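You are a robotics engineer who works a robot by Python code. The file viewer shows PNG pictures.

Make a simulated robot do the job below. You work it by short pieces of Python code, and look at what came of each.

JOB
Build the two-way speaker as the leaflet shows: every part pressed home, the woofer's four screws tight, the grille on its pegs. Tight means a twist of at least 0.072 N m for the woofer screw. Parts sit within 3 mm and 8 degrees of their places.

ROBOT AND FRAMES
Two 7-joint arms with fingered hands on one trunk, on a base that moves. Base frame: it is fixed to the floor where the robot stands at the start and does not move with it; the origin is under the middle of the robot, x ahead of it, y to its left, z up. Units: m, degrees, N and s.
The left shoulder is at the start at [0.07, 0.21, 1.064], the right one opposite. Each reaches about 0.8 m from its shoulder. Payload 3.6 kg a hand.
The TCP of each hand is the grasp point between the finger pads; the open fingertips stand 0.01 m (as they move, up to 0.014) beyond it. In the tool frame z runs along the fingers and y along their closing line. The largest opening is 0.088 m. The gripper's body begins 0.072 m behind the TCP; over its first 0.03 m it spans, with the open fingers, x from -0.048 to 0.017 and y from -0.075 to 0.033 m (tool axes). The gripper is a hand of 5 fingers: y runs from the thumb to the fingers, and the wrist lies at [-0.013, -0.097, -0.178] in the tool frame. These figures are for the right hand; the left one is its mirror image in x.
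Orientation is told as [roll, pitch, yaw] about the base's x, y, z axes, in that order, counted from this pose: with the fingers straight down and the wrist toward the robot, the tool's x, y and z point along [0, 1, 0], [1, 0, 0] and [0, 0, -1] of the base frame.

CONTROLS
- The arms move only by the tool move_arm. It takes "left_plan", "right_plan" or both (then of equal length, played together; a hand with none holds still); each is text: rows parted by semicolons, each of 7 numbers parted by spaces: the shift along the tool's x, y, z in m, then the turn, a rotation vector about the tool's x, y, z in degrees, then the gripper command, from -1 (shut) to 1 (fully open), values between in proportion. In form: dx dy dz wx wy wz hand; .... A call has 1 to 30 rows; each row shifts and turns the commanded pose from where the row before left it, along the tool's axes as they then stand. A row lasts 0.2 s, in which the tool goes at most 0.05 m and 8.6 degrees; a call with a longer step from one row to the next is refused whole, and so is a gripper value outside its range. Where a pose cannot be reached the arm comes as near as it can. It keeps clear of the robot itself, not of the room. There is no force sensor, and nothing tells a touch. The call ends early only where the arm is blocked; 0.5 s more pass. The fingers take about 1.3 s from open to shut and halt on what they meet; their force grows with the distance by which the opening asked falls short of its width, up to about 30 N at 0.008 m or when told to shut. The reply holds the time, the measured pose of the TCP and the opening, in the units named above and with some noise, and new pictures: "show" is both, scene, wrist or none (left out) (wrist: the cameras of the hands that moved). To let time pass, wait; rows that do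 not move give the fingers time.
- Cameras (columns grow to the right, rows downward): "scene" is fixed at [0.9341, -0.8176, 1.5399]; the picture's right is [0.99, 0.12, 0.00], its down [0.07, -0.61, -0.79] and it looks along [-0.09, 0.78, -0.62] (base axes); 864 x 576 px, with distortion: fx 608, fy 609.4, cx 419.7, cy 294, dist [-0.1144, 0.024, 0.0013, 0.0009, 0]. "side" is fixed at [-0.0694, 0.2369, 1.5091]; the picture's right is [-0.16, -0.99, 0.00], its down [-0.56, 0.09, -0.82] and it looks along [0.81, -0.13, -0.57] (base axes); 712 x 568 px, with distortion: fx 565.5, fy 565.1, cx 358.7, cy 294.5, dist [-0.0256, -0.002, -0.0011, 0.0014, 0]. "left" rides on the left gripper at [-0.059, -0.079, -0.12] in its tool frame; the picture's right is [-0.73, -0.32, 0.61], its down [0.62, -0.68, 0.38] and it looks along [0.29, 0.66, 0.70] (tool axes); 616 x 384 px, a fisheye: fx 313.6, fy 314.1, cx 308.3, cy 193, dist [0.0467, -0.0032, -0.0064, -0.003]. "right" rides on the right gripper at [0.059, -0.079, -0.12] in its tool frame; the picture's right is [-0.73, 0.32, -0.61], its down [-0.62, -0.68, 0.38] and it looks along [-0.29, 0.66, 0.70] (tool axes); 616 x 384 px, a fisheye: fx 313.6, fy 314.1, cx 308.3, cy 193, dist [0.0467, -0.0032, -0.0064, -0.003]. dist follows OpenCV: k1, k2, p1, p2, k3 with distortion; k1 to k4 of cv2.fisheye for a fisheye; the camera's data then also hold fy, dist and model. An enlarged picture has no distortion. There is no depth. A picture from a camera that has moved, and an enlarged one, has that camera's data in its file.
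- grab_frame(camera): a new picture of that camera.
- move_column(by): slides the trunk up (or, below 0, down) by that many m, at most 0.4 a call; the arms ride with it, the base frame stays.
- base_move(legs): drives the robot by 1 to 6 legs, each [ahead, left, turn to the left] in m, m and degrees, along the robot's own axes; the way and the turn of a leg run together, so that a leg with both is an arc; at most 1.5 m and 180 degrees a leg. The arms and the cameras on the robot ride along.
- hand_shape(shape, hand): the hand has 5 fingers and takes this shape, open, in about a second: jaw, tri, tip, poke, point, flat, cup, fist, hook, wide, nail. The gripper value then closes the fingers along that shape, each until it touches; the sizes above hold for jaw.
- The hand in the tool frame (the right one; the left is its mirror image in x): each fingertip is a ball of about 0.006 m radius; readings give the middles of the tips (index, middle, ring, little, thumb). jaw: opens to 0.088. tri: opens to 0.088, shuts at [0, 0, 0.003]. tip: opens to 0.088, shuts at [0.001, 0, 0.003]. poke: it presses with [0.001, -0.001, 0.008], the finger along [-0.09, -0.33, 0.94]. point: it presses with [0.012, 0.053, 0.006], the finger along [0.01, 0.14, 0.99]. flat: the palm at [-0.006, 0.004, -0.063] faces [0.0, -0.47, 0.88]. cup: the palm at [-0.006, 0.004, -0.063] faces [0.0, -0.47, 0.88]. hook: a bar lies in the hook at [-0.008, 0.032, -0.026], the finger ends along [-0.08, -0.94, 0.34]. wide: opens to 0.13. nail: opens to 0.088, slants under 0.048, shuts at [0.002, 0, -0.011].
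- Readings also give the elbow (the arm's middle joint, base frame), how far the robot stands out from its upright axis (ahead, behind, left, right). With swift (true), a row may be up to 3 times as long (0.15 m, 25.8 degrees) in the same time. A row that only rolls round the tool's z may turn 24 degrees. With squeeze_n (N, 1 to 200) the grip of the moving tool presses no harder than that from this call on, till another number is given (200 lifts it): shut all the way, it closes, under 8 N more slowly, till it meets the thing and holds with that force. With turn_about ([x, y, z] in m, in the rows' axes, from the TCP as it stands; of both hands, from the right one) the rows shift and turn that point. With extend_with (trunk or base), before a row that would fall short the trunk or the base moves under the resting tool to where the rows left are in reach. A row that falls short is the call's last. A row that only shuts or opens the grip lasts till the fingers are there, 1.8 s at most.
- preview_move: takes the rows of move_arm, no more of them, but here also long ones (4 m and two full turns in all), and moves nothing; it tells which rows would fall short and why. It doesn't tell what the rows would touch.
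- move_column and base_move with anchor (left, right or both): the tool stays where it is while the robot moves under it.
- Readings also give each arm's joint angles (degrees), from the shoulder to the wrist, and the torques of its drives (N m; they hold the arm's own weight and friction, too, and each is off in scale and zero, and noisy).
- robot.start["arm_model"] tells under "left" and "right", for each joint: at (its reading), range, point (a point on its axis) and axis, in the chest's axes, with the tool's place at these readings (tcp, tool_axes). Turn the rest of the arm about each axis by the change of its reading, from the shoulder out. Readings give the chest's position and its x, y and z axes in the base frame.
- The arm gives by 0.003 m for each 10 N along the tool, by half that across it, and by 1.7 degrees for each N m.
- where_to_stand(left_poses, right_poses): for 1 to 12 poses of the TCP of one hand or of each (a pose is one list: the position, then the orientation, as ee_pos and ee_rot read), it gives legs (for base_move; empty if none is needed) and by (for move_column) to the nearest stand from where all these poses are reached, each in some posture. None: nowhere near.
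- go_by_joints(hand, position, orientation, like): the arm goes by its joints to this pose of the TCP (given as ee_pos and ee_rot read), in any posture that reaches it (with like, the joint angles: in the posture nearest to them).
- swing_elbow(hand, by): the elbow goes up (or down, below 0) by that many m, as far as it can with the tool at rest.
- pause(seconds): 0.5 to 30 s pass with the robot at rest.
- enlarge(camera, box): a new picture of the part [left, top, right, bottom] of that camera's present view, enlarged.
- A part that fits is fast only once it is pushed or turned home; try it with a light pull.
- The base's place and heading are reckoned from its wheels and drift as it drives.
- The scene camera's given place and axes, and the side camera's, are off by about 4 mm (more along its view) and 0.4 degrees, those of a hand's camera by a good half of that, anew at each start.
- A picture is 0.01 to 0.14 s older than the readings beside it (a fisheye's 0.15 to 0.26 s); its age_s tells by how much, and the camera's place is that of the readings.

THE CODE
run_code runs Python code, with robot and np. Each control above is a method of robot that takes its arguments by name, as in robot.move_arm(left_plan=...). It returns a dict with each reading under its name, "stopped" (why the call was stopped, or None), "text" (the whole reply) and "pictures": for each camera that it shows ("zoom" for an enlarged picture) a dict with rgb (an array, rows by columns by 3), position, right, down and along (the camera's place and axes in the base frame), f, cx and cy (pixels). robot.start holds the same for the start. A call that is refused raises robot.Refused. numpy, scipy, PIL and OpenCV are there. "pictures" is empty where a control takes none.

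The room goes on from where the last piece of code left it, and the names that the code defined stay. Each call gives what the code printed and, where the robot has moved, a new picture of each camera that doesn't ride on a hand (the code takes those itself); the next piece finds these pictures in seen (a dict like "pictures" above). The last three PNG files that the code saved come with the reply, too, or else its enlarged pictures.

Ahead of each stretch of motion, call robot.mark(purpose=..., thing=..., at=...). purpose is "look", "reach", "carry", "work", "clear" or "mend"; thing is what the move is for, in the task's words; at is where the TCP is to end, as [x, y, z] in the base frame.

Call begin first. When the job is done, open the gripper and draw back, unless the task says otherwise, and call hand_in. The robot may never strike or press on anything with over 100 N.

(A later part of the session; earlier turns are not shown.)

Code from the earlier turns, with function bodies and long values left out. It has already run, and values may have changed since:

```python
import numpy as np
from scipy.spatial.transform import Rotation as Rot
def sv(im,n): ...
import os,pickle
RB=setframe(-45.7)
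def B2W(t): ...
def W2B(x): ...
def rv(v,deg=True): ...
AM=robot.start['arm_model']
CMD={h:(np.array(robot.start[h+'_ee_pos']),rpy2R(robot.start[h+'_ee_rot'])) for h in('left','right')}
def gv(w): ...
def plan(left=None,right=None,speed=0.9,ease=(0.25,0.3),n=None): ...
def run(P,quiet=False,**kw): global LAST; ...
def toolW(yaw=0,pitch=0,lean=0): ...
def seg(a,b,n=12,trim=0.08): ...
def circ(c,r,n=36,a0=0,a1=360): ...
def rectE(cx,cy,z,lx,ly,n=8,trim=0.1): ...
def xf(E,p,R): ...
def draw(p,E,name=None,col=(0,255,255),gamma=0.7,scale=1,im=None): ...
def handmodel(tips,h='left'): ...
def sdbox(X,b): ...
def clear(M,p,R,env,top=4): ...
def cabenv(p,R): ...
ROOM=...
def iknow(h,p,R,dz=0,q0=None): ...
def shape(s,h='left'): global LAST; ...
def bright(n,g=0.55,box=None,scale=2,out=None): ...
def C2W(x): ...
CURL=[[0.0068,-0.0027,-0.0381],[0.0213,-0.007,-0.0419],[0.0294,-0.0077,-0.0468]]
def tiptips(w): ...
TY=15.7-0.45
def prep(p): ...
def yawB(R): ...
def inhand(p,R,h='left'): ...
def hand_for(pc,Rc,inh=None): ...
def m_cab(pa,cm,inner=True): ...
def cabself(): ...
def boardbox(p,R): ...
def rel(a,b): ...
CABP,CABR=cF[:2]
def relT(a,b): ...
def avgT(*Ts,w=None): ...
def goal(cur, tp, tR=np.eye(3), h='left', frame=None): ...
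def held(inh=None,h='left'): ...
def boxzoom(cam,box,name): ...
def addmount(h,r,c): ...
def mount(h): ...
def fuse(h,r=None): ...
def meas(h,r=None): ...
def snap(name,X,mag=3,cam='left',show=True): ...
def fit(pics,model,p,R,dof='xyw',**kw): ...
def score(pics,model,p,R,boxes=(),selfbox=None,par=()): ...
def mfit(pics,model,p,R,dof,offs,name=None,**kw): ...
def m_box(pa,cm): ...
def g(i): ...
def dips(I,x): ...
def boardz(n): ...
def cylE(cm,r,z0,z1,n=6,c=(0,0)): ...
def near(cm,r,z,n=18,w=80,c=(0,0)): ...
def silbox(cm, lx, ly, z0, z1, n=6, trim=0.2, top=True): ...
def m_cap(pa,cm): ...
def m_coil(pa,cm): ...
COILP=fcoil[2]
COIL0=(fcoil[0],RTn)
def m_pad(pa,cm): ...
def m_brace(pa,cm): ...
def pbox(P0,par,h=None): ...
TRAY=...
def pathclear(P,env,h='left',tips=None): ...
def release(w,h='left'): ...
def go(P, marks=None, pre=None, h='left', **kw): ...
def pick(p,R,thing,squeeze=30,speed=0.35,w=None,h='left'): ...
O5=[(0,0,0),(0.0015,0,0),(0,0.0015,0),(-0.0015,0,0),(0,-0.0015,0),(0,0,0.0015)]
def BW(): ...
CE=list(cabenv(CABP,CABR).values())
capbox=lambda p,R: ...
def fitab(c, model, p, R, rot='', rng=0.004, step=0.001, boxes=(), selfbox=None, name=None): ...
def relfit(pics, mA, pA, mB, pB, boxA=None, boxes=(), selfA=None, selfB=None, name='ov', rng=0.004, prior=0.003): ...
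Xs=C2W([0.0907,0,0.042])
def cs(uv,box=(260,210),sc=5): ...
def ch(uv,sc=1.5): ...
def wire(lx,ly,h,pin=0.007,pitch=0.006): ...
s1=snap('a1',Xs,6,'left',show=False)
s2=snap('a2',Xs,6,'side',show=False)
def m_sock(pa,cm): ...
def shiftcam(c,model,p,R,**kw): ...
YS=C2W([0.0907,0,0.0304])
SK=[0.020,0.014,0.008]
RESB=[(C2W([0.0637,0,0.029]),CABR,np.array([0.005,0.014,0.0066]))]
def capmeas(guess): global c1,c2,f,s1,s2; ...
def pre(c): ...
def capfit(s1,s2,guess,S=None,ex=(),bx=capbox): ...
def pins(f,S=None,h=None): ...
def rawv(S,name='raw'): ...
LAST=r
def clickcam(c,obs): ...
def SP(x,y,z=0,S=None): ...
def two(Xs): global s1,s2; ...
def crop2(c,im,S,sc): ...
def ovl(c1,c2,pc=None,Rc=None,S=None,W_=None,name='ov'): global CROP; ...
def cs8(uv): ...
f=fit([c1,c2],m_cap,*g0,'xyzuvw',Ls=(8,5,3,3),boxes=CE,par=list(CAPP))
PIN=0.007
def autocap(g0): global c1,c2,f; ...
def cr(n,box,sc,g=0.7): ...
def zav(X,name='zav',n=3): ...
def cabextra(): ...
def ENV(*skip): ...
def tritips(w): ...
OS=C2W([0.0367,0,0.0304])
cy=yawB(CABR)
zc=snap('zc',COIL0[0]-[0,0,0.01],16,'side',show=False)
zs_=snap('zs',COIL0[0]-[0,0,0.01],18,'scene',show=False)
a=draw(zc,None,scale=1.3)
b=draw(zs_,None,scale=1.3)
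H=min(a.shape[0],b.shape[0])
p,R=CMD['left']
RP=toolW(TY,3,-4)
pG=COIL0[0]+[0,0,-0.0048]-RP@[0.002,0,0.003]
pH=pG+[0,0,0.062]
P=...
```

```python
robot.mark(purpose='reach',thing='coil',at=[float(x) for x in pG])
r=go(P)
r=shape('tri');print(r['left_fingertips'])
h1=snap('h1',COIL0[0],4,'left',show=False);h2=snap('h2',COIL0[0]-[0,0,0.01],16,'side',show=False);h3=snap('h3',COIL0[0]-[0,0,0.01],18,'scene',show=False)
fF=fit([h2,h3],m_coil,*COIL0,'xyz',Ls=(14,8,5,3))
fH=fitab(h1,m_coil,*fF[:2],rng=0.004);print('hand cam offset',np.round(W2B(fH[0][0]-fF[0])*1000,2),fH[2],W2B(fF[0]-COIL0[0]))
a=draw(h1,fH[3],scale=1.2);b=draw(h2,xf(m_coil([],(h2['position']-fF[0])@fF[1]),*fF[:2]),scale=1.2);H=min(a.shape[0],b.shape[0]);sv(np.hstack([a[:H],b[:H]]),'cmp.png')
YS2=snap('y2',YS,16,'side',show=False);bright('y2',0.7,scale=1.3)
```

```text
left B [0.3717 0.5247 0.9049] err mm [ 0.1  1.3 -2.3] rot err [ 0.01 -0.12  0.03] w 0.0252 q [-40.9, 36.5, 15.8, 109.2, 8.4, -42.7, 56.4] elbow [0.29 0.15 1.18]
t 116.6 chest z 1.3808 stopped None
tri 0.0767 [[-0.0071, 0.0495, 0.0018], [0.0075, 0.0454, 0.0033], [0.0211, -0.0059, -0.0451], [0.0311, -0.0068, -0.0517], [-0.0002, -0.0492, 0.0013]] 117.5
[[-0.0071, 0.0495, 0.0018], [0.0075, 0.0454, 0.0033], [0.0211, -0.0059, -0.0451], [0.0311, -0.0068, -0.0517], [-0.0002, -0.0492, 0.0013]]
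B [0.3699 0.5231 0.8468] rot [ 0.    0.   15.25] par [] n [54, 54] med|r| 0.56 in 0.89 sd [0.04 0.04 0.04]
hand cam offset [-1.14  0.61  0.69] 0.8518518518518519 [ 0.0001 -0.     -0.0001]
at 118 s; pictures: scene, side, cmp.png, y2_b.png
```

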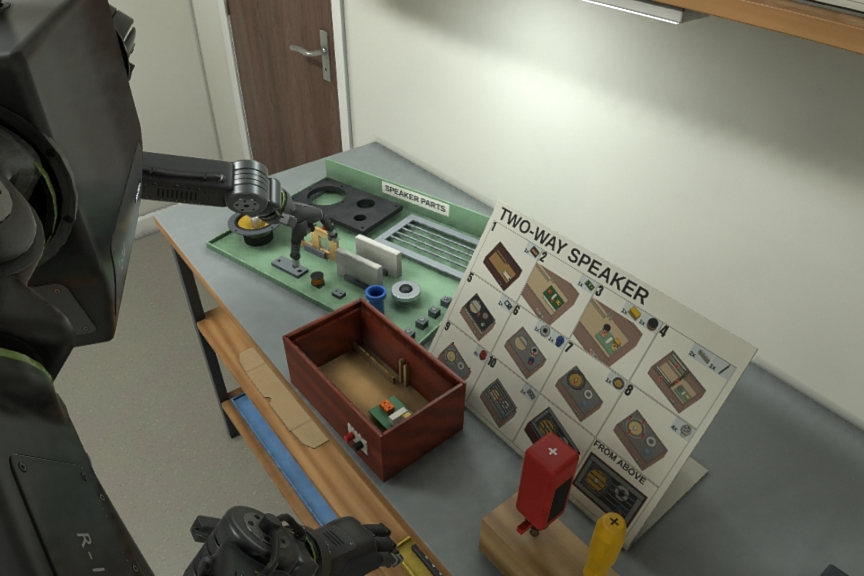

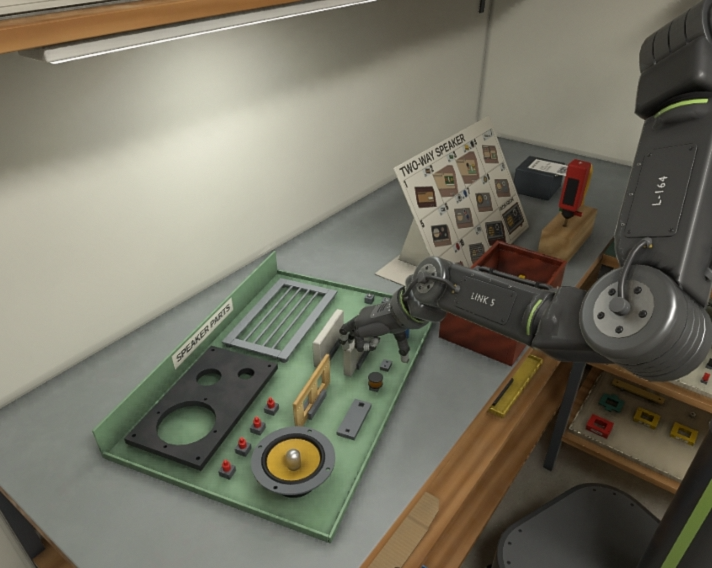

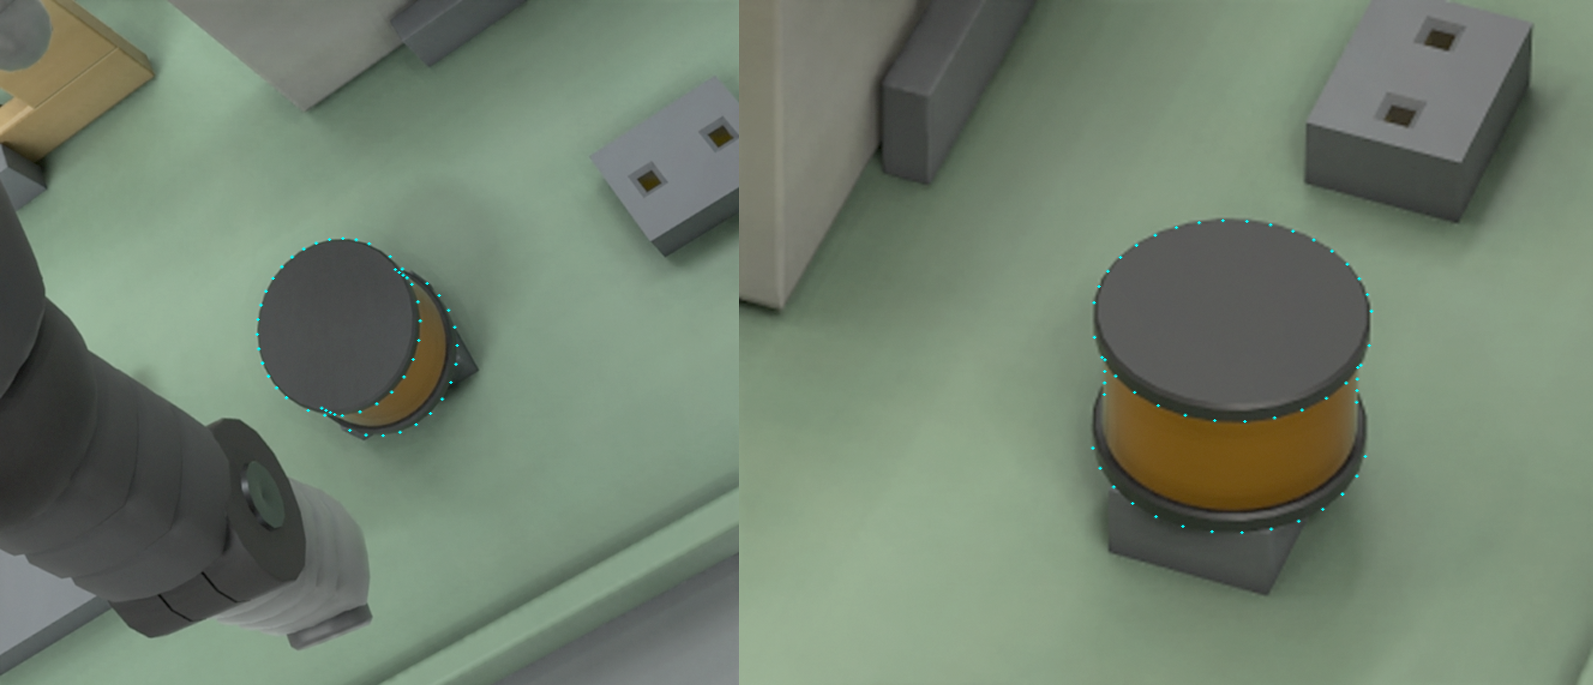

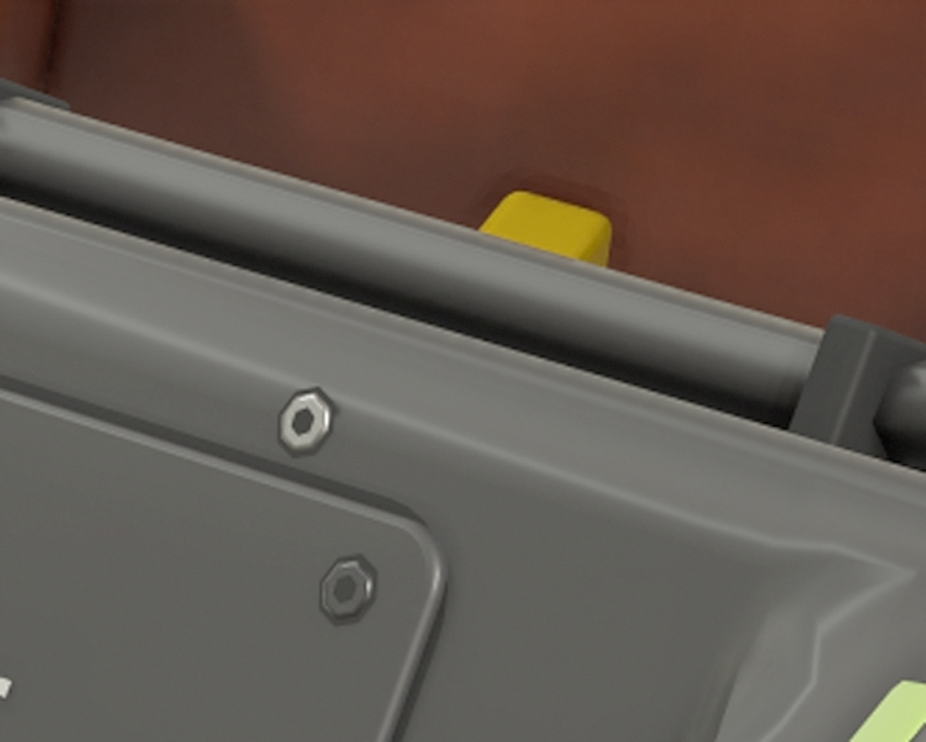

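```python
COIL0=(fF[0],fF[1])
tg=fF[0]+0.7*(fH[0][0]-fF[0])*[1,1,0]+[0,0,-0.0065]-RP@[0.0005,0,0.003]
pG=tg-B2W([0,0.0013,-0.0012])
P=plan(left=[(pG+[0,0,0.035],RP,gv(0.040)),(pG,RP,gv(0.037))],n=9)
print(pathclear(P,ENV('coil'),tips=tritips))
P['left'].append((pG,RP,-1))
robot.mark(purpose='reach',thing='coil',at=[float(x) for x in pG])
r=go(P,squeeze_n=10);print(r['left_fingertips'],W2B(meas('left')[0]-tg))
h1=snap('h1',COIL0[0],5,'left',show=False);h2=snap('h2',COIL0[0]-[0,0,0.005],16,'side',show=False)
a=draw(h1,None,scale=1.2);b=draw(h2,xf(m_coil([],(h2['position']-fF[0])@fF[1]),*fF[:2]),scale=1.2);H=min(a.shape[0],b.shape[0]);sv(np.hstack([a[:H],b[:H]]),'cmp.png')
```

```text
((7.2, 'index', 'pad1'), 6)
left B [0.369  0.5232 0.8425] err mm [-0.4  1.1 -2. ] rot err [ 0.06  0.06 -0.03] w 0.0175 q [-34.1, 31.9, 10.6, 95.8, 3.6, -33.7, 54.9] elbow [0.32 0.16 1.15]
t 122.0 chest z 1.3808 stopped None
[[-0.0078, 0.0146, 0.0033], [0.0066, 0.0132, 0.0028], [0.021, -0.0057, -0.0496], [0.0297, -0.0068, -0.0542], [-0.0009, -0.0177, 0.003]] [-0.0004 -0.0002 -0.0008]
at 122 s; pictures: scene, side, cmp.png
```

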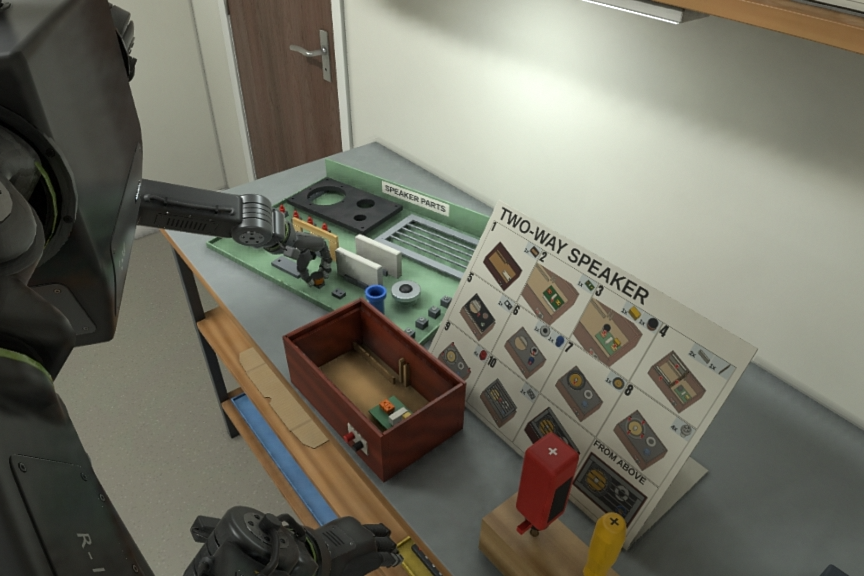

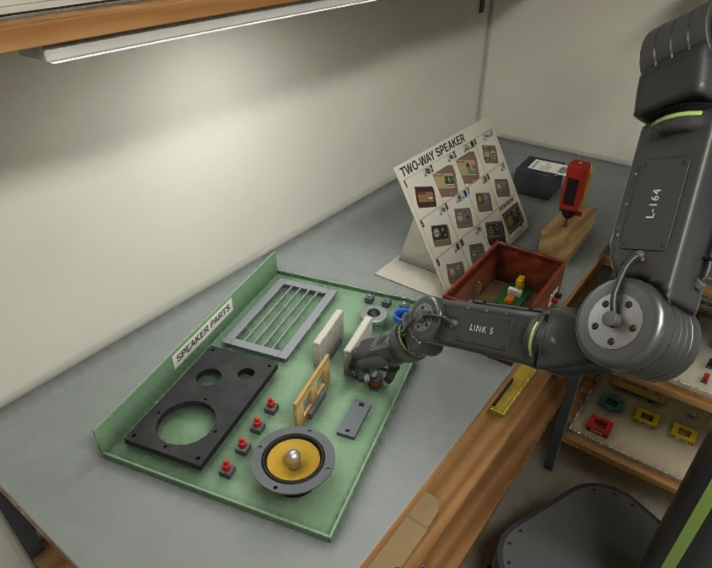

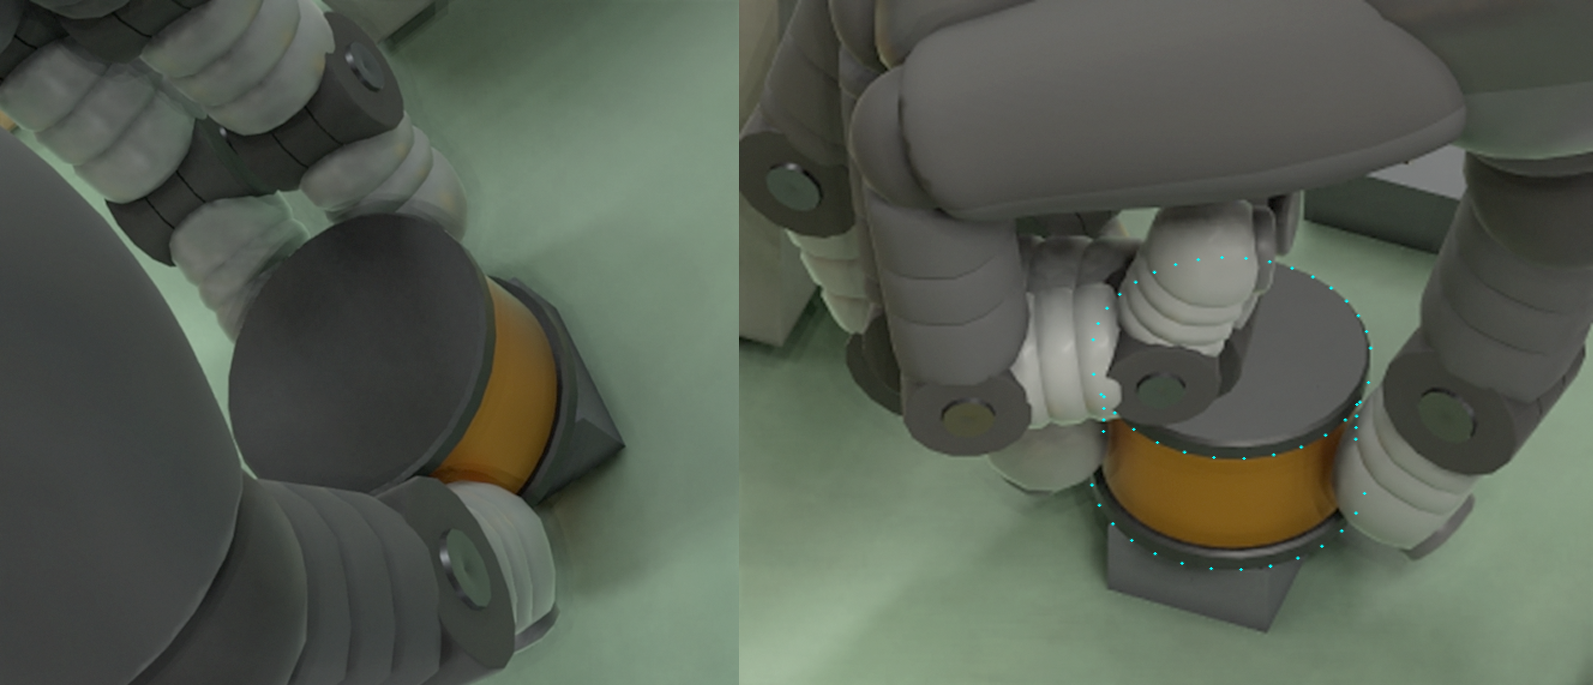

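```python
INH=inhand(fF[0],toolW(TY,0,0)@toolW(0,0,0).T@RB);print(np.round(INH[0],4),Rot.from_matrix(INH[1]).as_euler('xyz',degrees=True))
o2=snap('o2',OS,16,'side',show=False);o3=snap('o3',OS,18,'scene',show=False)
fO=fit([o2,o3],m_sock,OS,CABR,'xyzw',Ls=(14,8,5,3),boxes=RESB+list(CE),par=list(SK));print(rel(fO[:2],(CABP,CABR)))
a=draw(o2,xf(m_sock(fO[2],(o2['position']-fO[0])@CABR),*fO[:2]),scale=1.2);b=draw(o3,xf(m_sock(fO[2],(o3['position']-fO[0])@CABR),*fO[:2]),scale=1.1);H=min(a.shape[0],b.shape[0]);sv(np.hstack([a[:H],b[:H]]),'sock.png')
p,R=CMD['left']
pv,Rv=hand_for(OS+[0,0,0.0153+0.007+0.075],CABR)
P=plan(left=[(p+[0,0,0.02],R),(p+[0,0,0.075]+B2W([0.03,-0.008,0]),R),(B2W([0.56,0.47,0.975]),toolW(8,3,-4)),(pv+[0,0,0.012]+B2W([-0.035,0.003,0]),Rv),(pv,Rv)],speed=0.85)
print(len(P['left']),pathclear(P,ENV('coil'),tips=LAST['left_fingertips']),W2B(pv))
print(min((sdbox((pp+RR@INH[0]-[0,0,0.015])[None],b_)[0]-0.015,k_) for pp,RR,_ in P['left'][4:] for k_,b_ in ENV('coil','trayfloor').items()))
robot.mark(purpose='carry',thing='coil',at=[float(x) for x in hand_for(OS+[0,0,0.0153],CABR)[0]])
r=go(P);print(r['left_fingertips'])
g0=held();h2=snap('h2',g0[0]-[0,0,0.012],16,'side',show=False);h3=snap('h3',g0[0]-[0,0,0.012],18,'scene',show=False)
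a=draw(h2,None,scale=1.2);b=draw(h3,None,scale=1.1);H=min(a.shape[0],b.shape[0]);sv(np.hstack([a[:H],b[:H]]),'cmp.png')
```

```text
[-0.0011 -0.0001 -0.0042] [176.931   -3.9596 179.9706]
B [0.7232 0.4362 0.8509] rot [0.   0.   1.71] par [0.0199 0.0139 0.008 ] n [0, 90] med|r| 0.32 in 0.99 sd [ 2.52 13.05 14.94  3.32  0.44  0.31  0.2 ]
(array([ 0.0363, -0.0001,  0.0306]), array([ 0.  ,  0.  , -0.11]))
13 ((13.6, 'index', 'pad1'), 0) [0.7228 0.4366 0.9437]
(np.float64(0.03182447464349658), 'leftrim')
left B [0.7237 0.4399 0.9429] err mm [ 1.   3.3 -0.9] rot err [0.12 0.   0.34] w 0.0175 q [-19.1, 2.6, -26.3, 120.4, -34.8, -73.1, 52.4] elbow [0.49 0.14 1.08]
t 125.8 chest z 1.3801 stopped None
[[-0.0069, 0.014, 0.0038], [0.0066, 0.0132, 0.0028], [0.0212, -0.0043, -0.0553], [0.0306, -0.0053, -0.0589], [-0.0003, -0.0161, 0.0015]]
at 126 s; pictures: scene, side, sock.png, cmp.png
```

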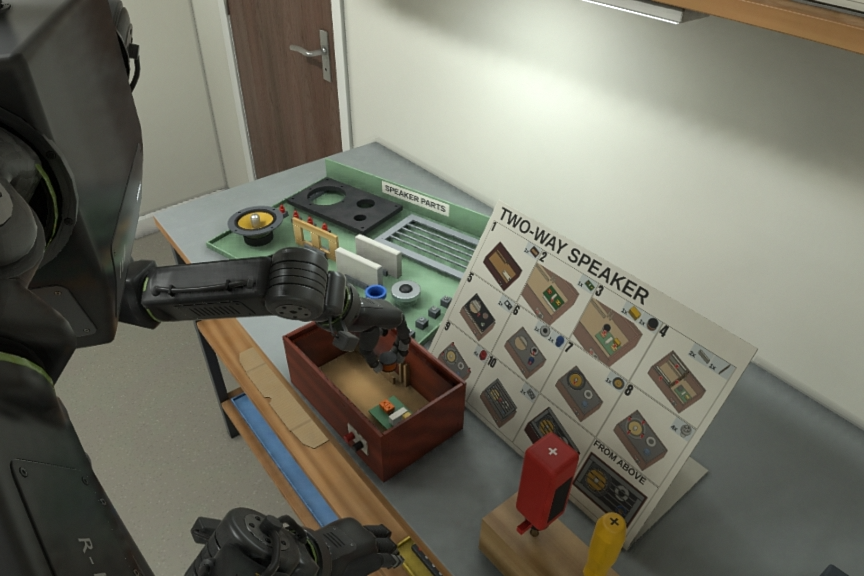

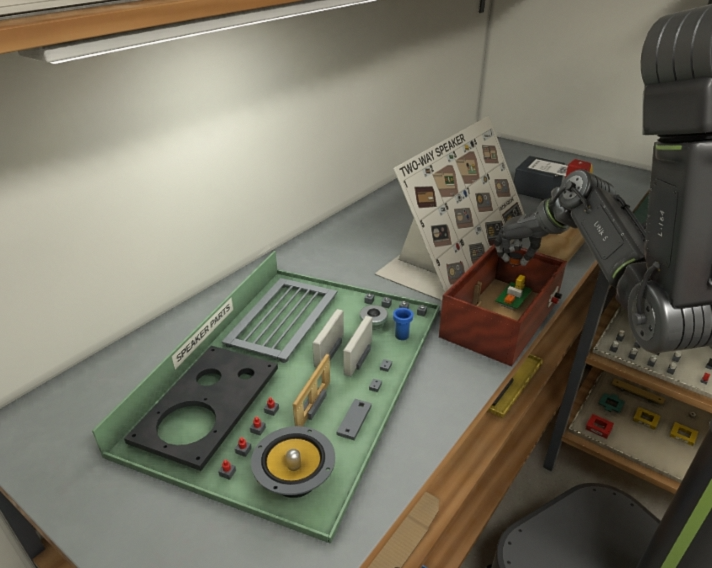

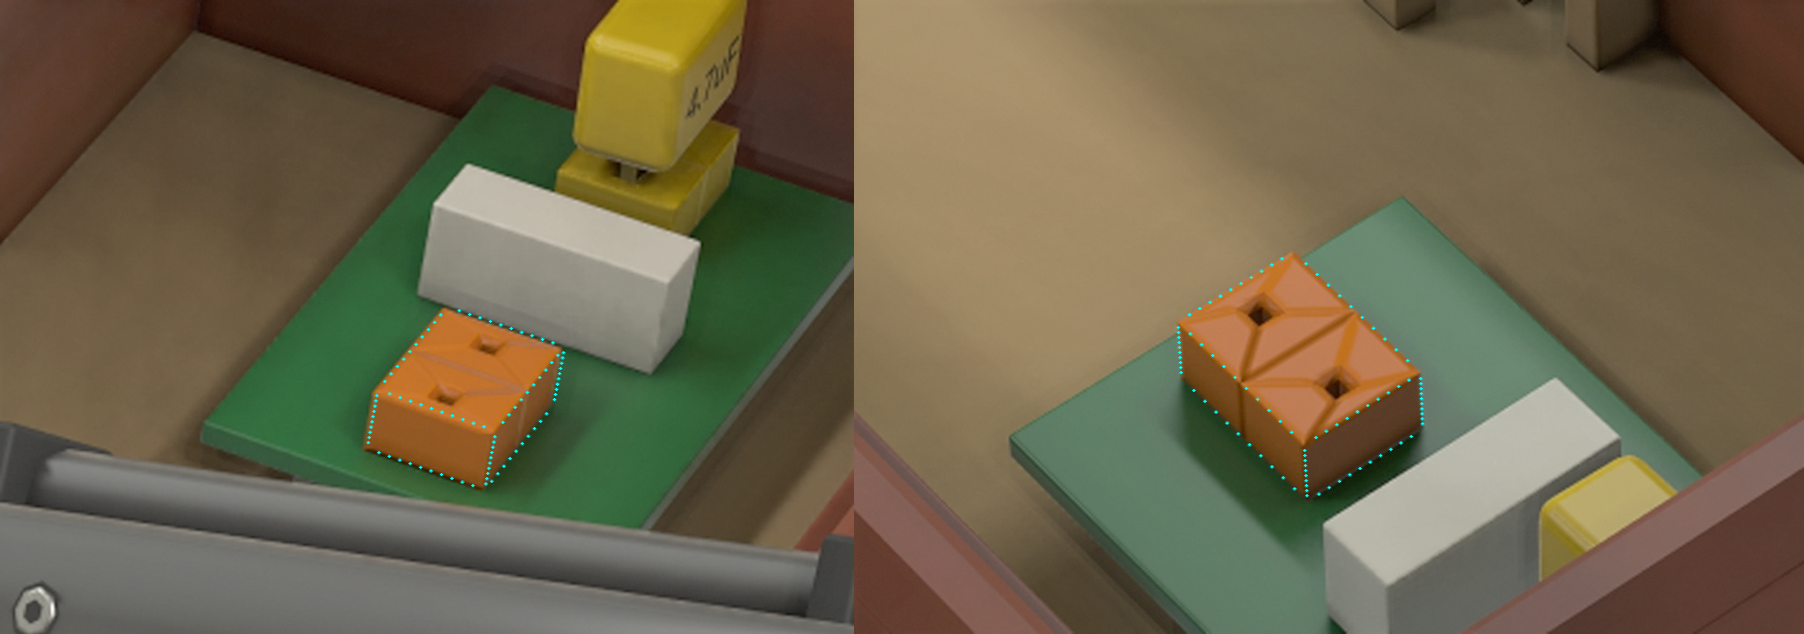

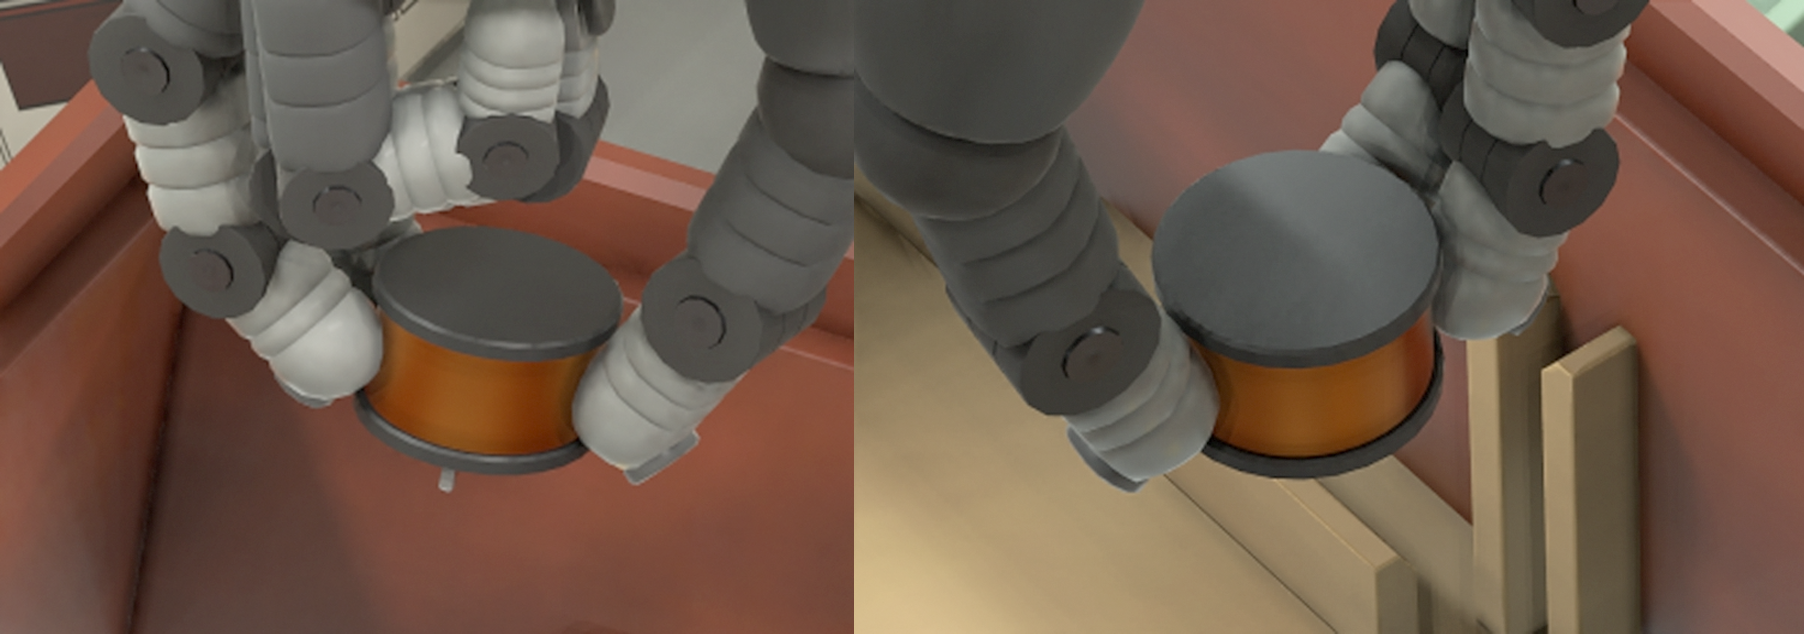

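```python
o2['sph']=None
c2=shiftcam(o2,m_sock,fO[0],CABR,boxes=RESB,rng=0.002);c3=shiftcam(o3,m_sock,fO[0],CABR,boxes=RESB,rng=0.002)
SH={'side':o2['position']-c2['position'],'scene':o3['position']-c3['position']};OS=fO[0].copy()
def ref(c):
    q=dict(c);q['position']=c['position']-SH[c['cam']];return q
def m_coil(pa,cm):
    r,h,r2,t=pa if len(pa) else COILP;a=np.degrees(np.arctan2(cm[1],cm[0]))
    return np.vstack([circ((0,0,0),r-0.0002,24,a+95,a+265),near(cm,r,-t,18,70),near(cm,r-0.0002,-h,18),cylE(cm,r2,-h+0.004,-0.005,4)])
COILP=np.array([0.013,0.0152,0.0119,0.002])
def coilfit(g0,par=False,Ls=(14,8,5,3,3)):
    global c2,c3,f
    c2,c3=ref(h2),ref(h3)
    f=mfit([c2,c3],m_coil,*g0,'xyzuv',O5,Ls=Ls,boxes=CE,**({'par':list(COILP)} if par else {}));print(rel(f[:2],(OS,CABR)))
def coilov(pc,Rc,sock=False):
    out=[]
    for c,sc in((c2,1.3),(c3,1.2)):
        E=np.vstack([m_coil([],(c['position']-pc)@Rc)]+[seg((s*0.006,0,-COILP[1]),(s*0.006,0,-COILP[1]-PIN),6,0) for s in(-1,1)])
        im=draw(c,xf(E,pc,Rc),scale=sc,col=(255,0,255))
        if sock: im=draw(c,np.vstack([xf(m_sock([],(c['position']-OS)@CABR),OS,CABR)]+[xf(rectE(s*0.006,0,0,0.0028,0.0028,4),OS,CABR) for s in(-1,1)]),scale=sc,im=im)
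        out.append(im)
    H=min(i.shape[0] for i in out);sv(np.hstack([i[:H] for i in out]),'ov.png')
coilfit(g0,True);print(f[2]);coilov(*f[:2])
print(rel(g0,(OS,CABR)))
```

```text
side shift [-0.24  0.33 -0.21] inl 0.89
scene shift [-0.   -0.01 -0.  ] inl 0.96
scores [0.91 0.9  0.69 0.65 0.51 0.49] B [0.7257 0.4401 0.9481] rot [-0.11  0.63  2.15] par [0.013  0.0159 0.0108 0.0017] n [47, 55] med|r| 0.31 in 0.93 sd [0.05 0.03 0.07 3.13 3.55 0.07 0.14 0.11 0.14]
(array([0.0026, 0.0039, 0.0971]), array([-0.11,  0.63,  0.34]))
[0.013  0.0159 0.0108 0.0017]
(array([0.0015, 0.0034, 0.0962]), array([ 0.12, -0.  ,  0.34]))
at 126 s; pictures: ov.png
```

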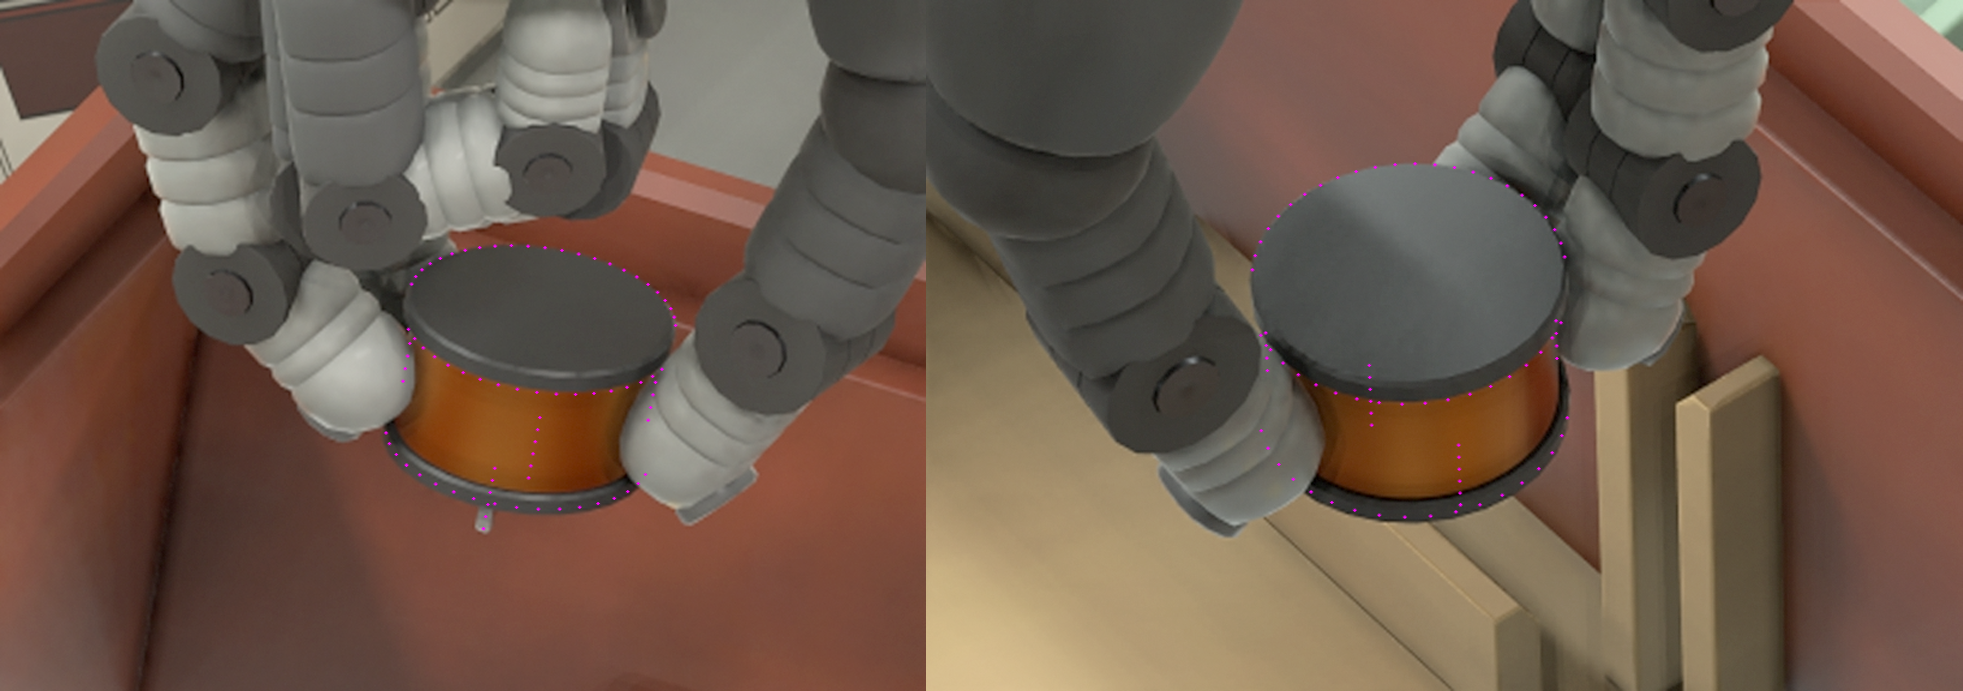

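```python
COILP=np.array([0.013,0.016,0.0118,0.0018]);HC=0.016+PIN
fc=(f[0],f[1]@rv([0,0,-2]));INH=inhand(*fc)
cur=relT(fc,(OS,CABR))
gA=goal(cur,[-0.0026,0,HC+0.007],frame=(OS,CABR));g_=goal(cur,[-0.007,0,HC+0.021],frame=(OS,CABR))
P=plan(left=[g_,gA],n=8)
print(pathclear(P,ENV(),tips=LAST['left_fingertips']))
r=go(P);g0=held()
def coilsnap(X):
    global h2,h3
    h2=snap('h2',X,16,'side',show=False);h3=snap('h3',X,18,'scene',show=False)
coilsnap(OS+[0,0,0.012]);coilfit(g0);print(rel(g0,(OS,CABR)));coilov(*f[:2],True);pins(f,OS,0.016)
```

```text
((14.4, 'thumb', 'front'), 7)
left B [0.7184 0.4348 0.875 ] err mm [ 0.7  2.3 -1.6] rot err [ 0.16  0.03 -0.15] w 0.0176 q [-17.4, 8.7, -30.1, 107.9, -35.8, -65.3, 67.4] elbow [0.46 0.16 1.08]
t 127.9 chest z 1.3804 stopped None
scores [0.84 0.84 0.84 0.62 0.59 0.42] B [0.7194 0.4354 0.8801] rot [-0.1   0.04  1.31] par [] n [42, 54] med|r| 0.33 in 0.91 sd [0.03 0.04 0.03 3.64 3.64]
(array([-0.0038, -0.0006,  0.0291]), array([-0.1 ,  0.04, -0.5 ]))
(array([-0.0029, -0.0011,  0.0293]), array([ 0.05,  0.02, -0.5 ]))
pin tip [-3.81 -0.59  6.15]
pin tip [-3.81 -0.7   6.14]
at 128 s; pictures: scene, side, ov.png
```

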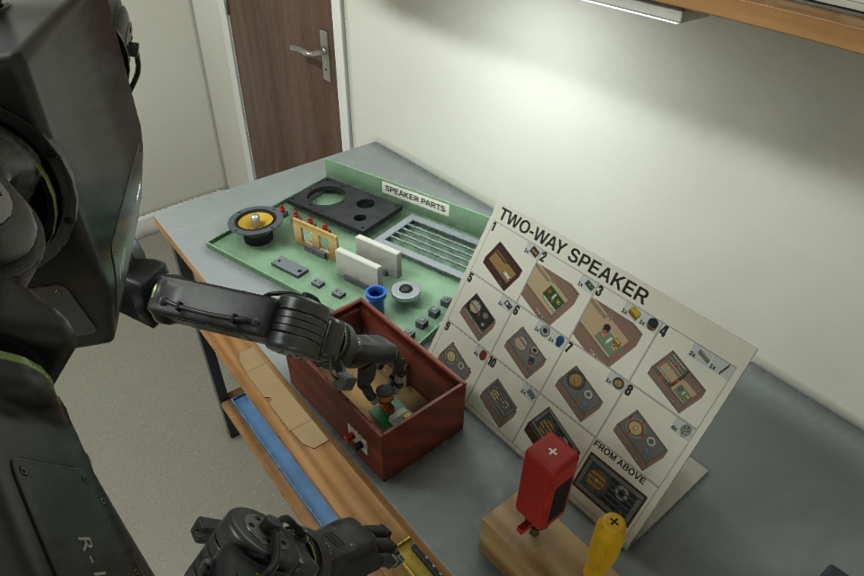

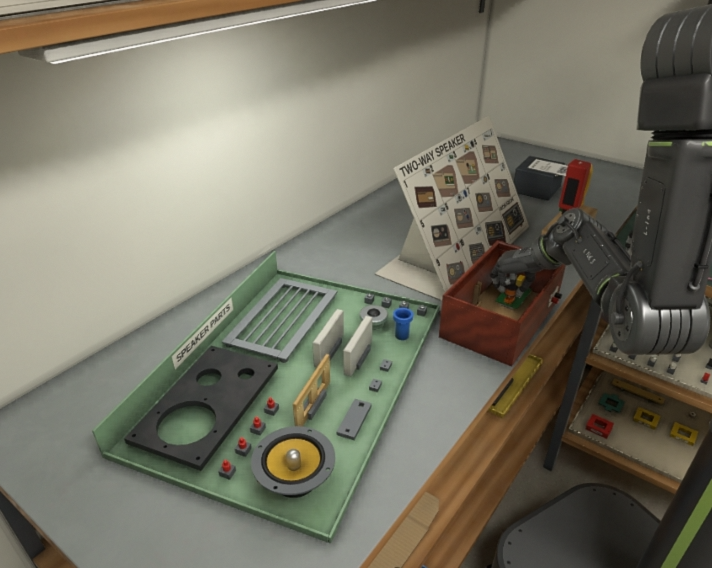

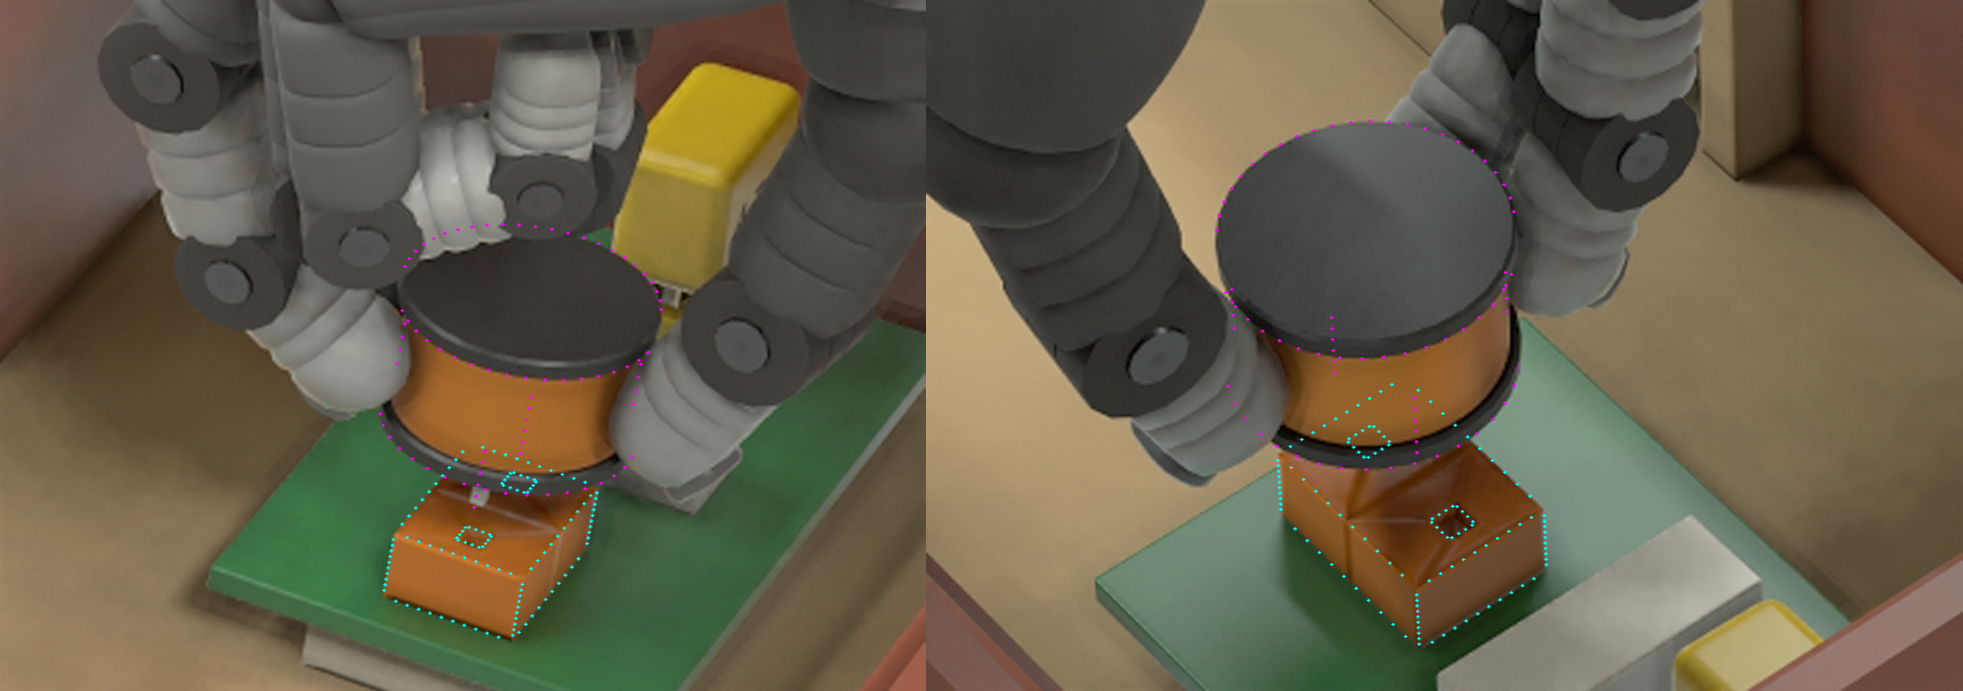

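```python
fc=(f[0],f[1]@rv([0,0,1.5]));INH=inhand(*fc)
cur=relT(fc,(OS,CABR))
gB=goal(cur,[-0.0007,0,HC+0.0007],frame=(OS,CABR))
P=plan(left=[gB],n=3)
r=go(P);g0=held()
coilsnap(OS+[0,0,0.012]);coilfit(g0);print(rel(g0,(OS,CABR)));coilov(*f[:2],True);pins(f,OS,0.016)
```

```text
left B [0.721  0.4352 0.8687] err mm [ 0.2  2.  -2.4] rot err [-0.18  0.08  0.34] w 0.0175 q [-14.9, 11.6, -33.6, 106.4, -34.6, -66.6, 71.0] elbow [0.45 0.18 1.08]
t 129.0 chest z 1.3801 stopped None
scores [0.87 0.86 0.86 0.86 0.85 0.59] B [0.7219 0.4361 0.8741] rot [-0.03  0.41  2.31] par [] n [43, 53] med|r| 0.39 in 0.94 sd [0.03 0.03 0.04 3.67 4.11]
(array([-0.0012, -0.    ,  0.0231]), array([-0.03,  0.41,  0.49]))
(array([-0.0012, -0.0002,  0.0229]), array([-0.34,  0.07,  0.49]))
pin tip [-1.41 -0.08  0.15]
pin tip [-1.41  0.03  0.07]
at 129 s; pictures: scene, side, ov.png
```

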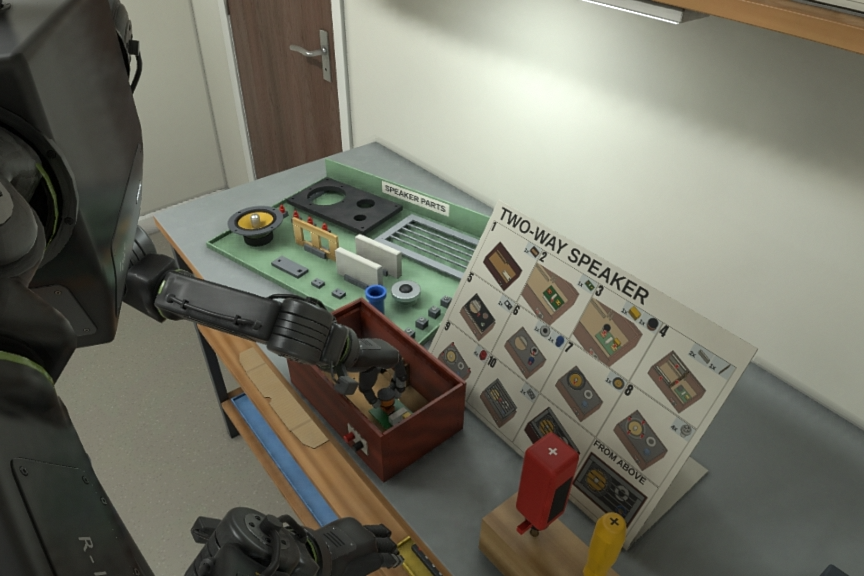

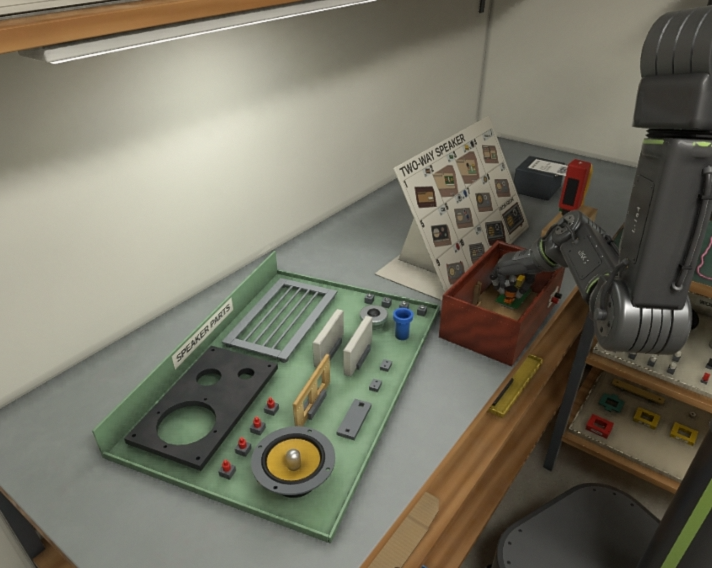

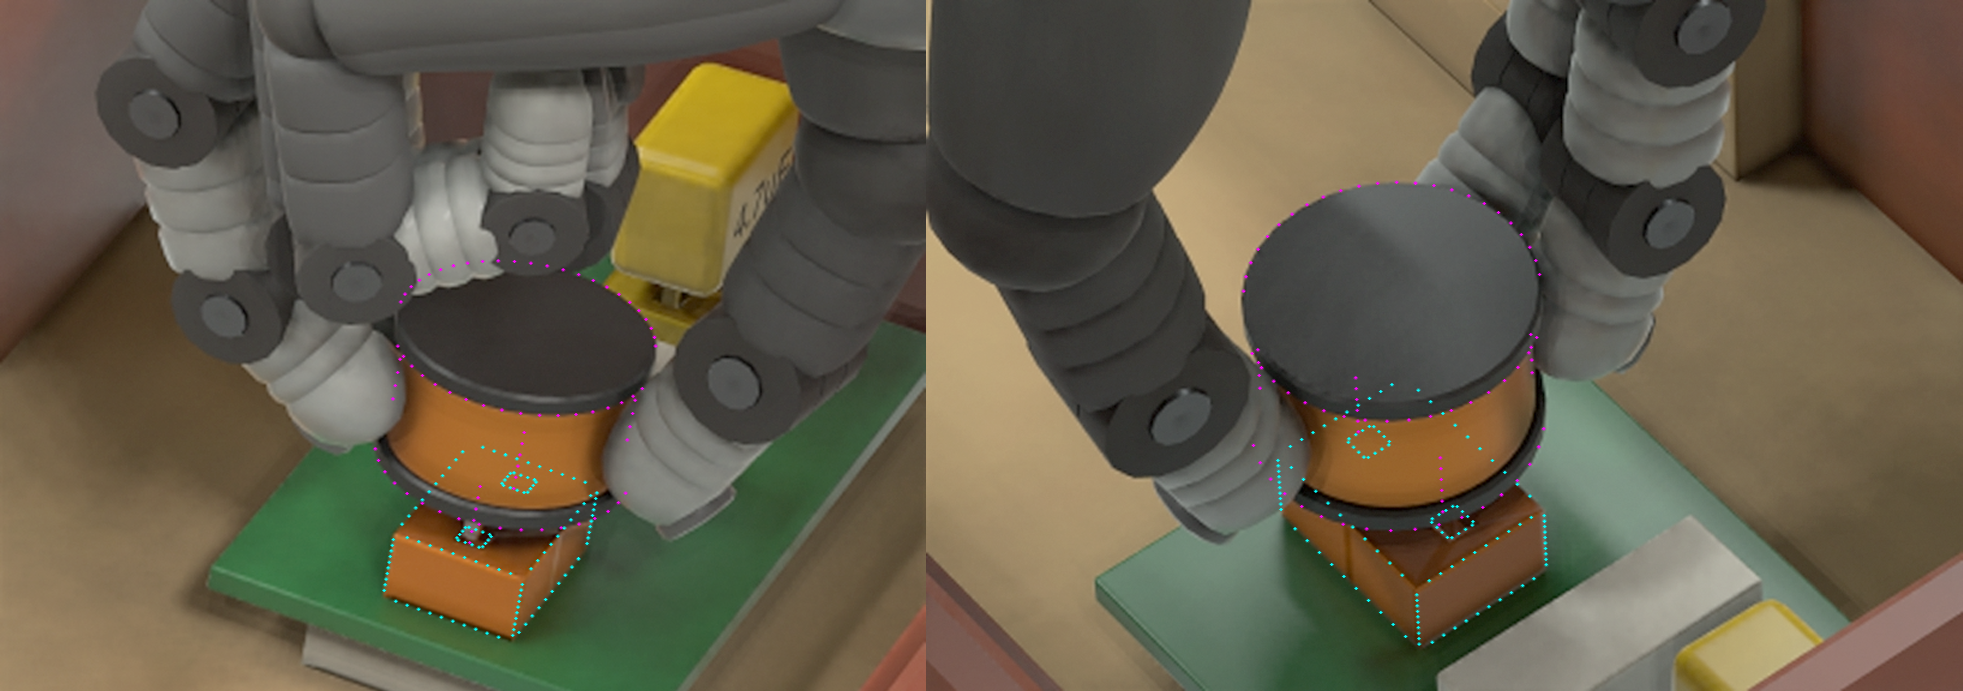

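```python
INH=inhand(*f[:2]);p,R=CMD['left']
P={'left':[(p+CABR@np.array(d)/1000,R,-1) for d in([0.7,0,-0.1],[1.3,0,-0.5],[1.6,0,-1.8],[1.7,0,-3.5])]}
r=go(P);g0=held()
coilsnap(OS+[0,0,0.012]);coilfit(g0);print(rel(g0,(OS,CABR)));coilov(*f[:2],True);pins(f,OS,0.016)
```

```text
left B [0.7225 0.4361 0.8665] err mm [-0.   2.9 -1.2] rot err [-0.1   0.15  0.22] w 0.017 q [-14.7, 11.3, -33.6, 105.7, -34.8, -66.2, 71.2] elbow [0.46 0.18 1.08]
t 130.4 chest z 1.3801 stopped None
scores [0.88 0.88 0.87 0.34 0.33 0.29] B [0.7238 0.4356 0.8723] rot [1.38 1.68 2.21] par [] n [42, 59] med|r| 0.38 in 0.95 sd [0.04 0.03 0.03 3.8  4.11]
(array([ 0.0006, -0.0005,  0.0214]), array([1.38, 1.68, 0.4 ]))
(array([0.0002, 0.0008, 0.0209]), array([0.05, 0.47, 0.38]))
pin tip [-0.12 -0.04 -1.43]
pin tip [-0.12  0.04 -1.79]
at 130 s; pictures: scene, side, ov.png
```

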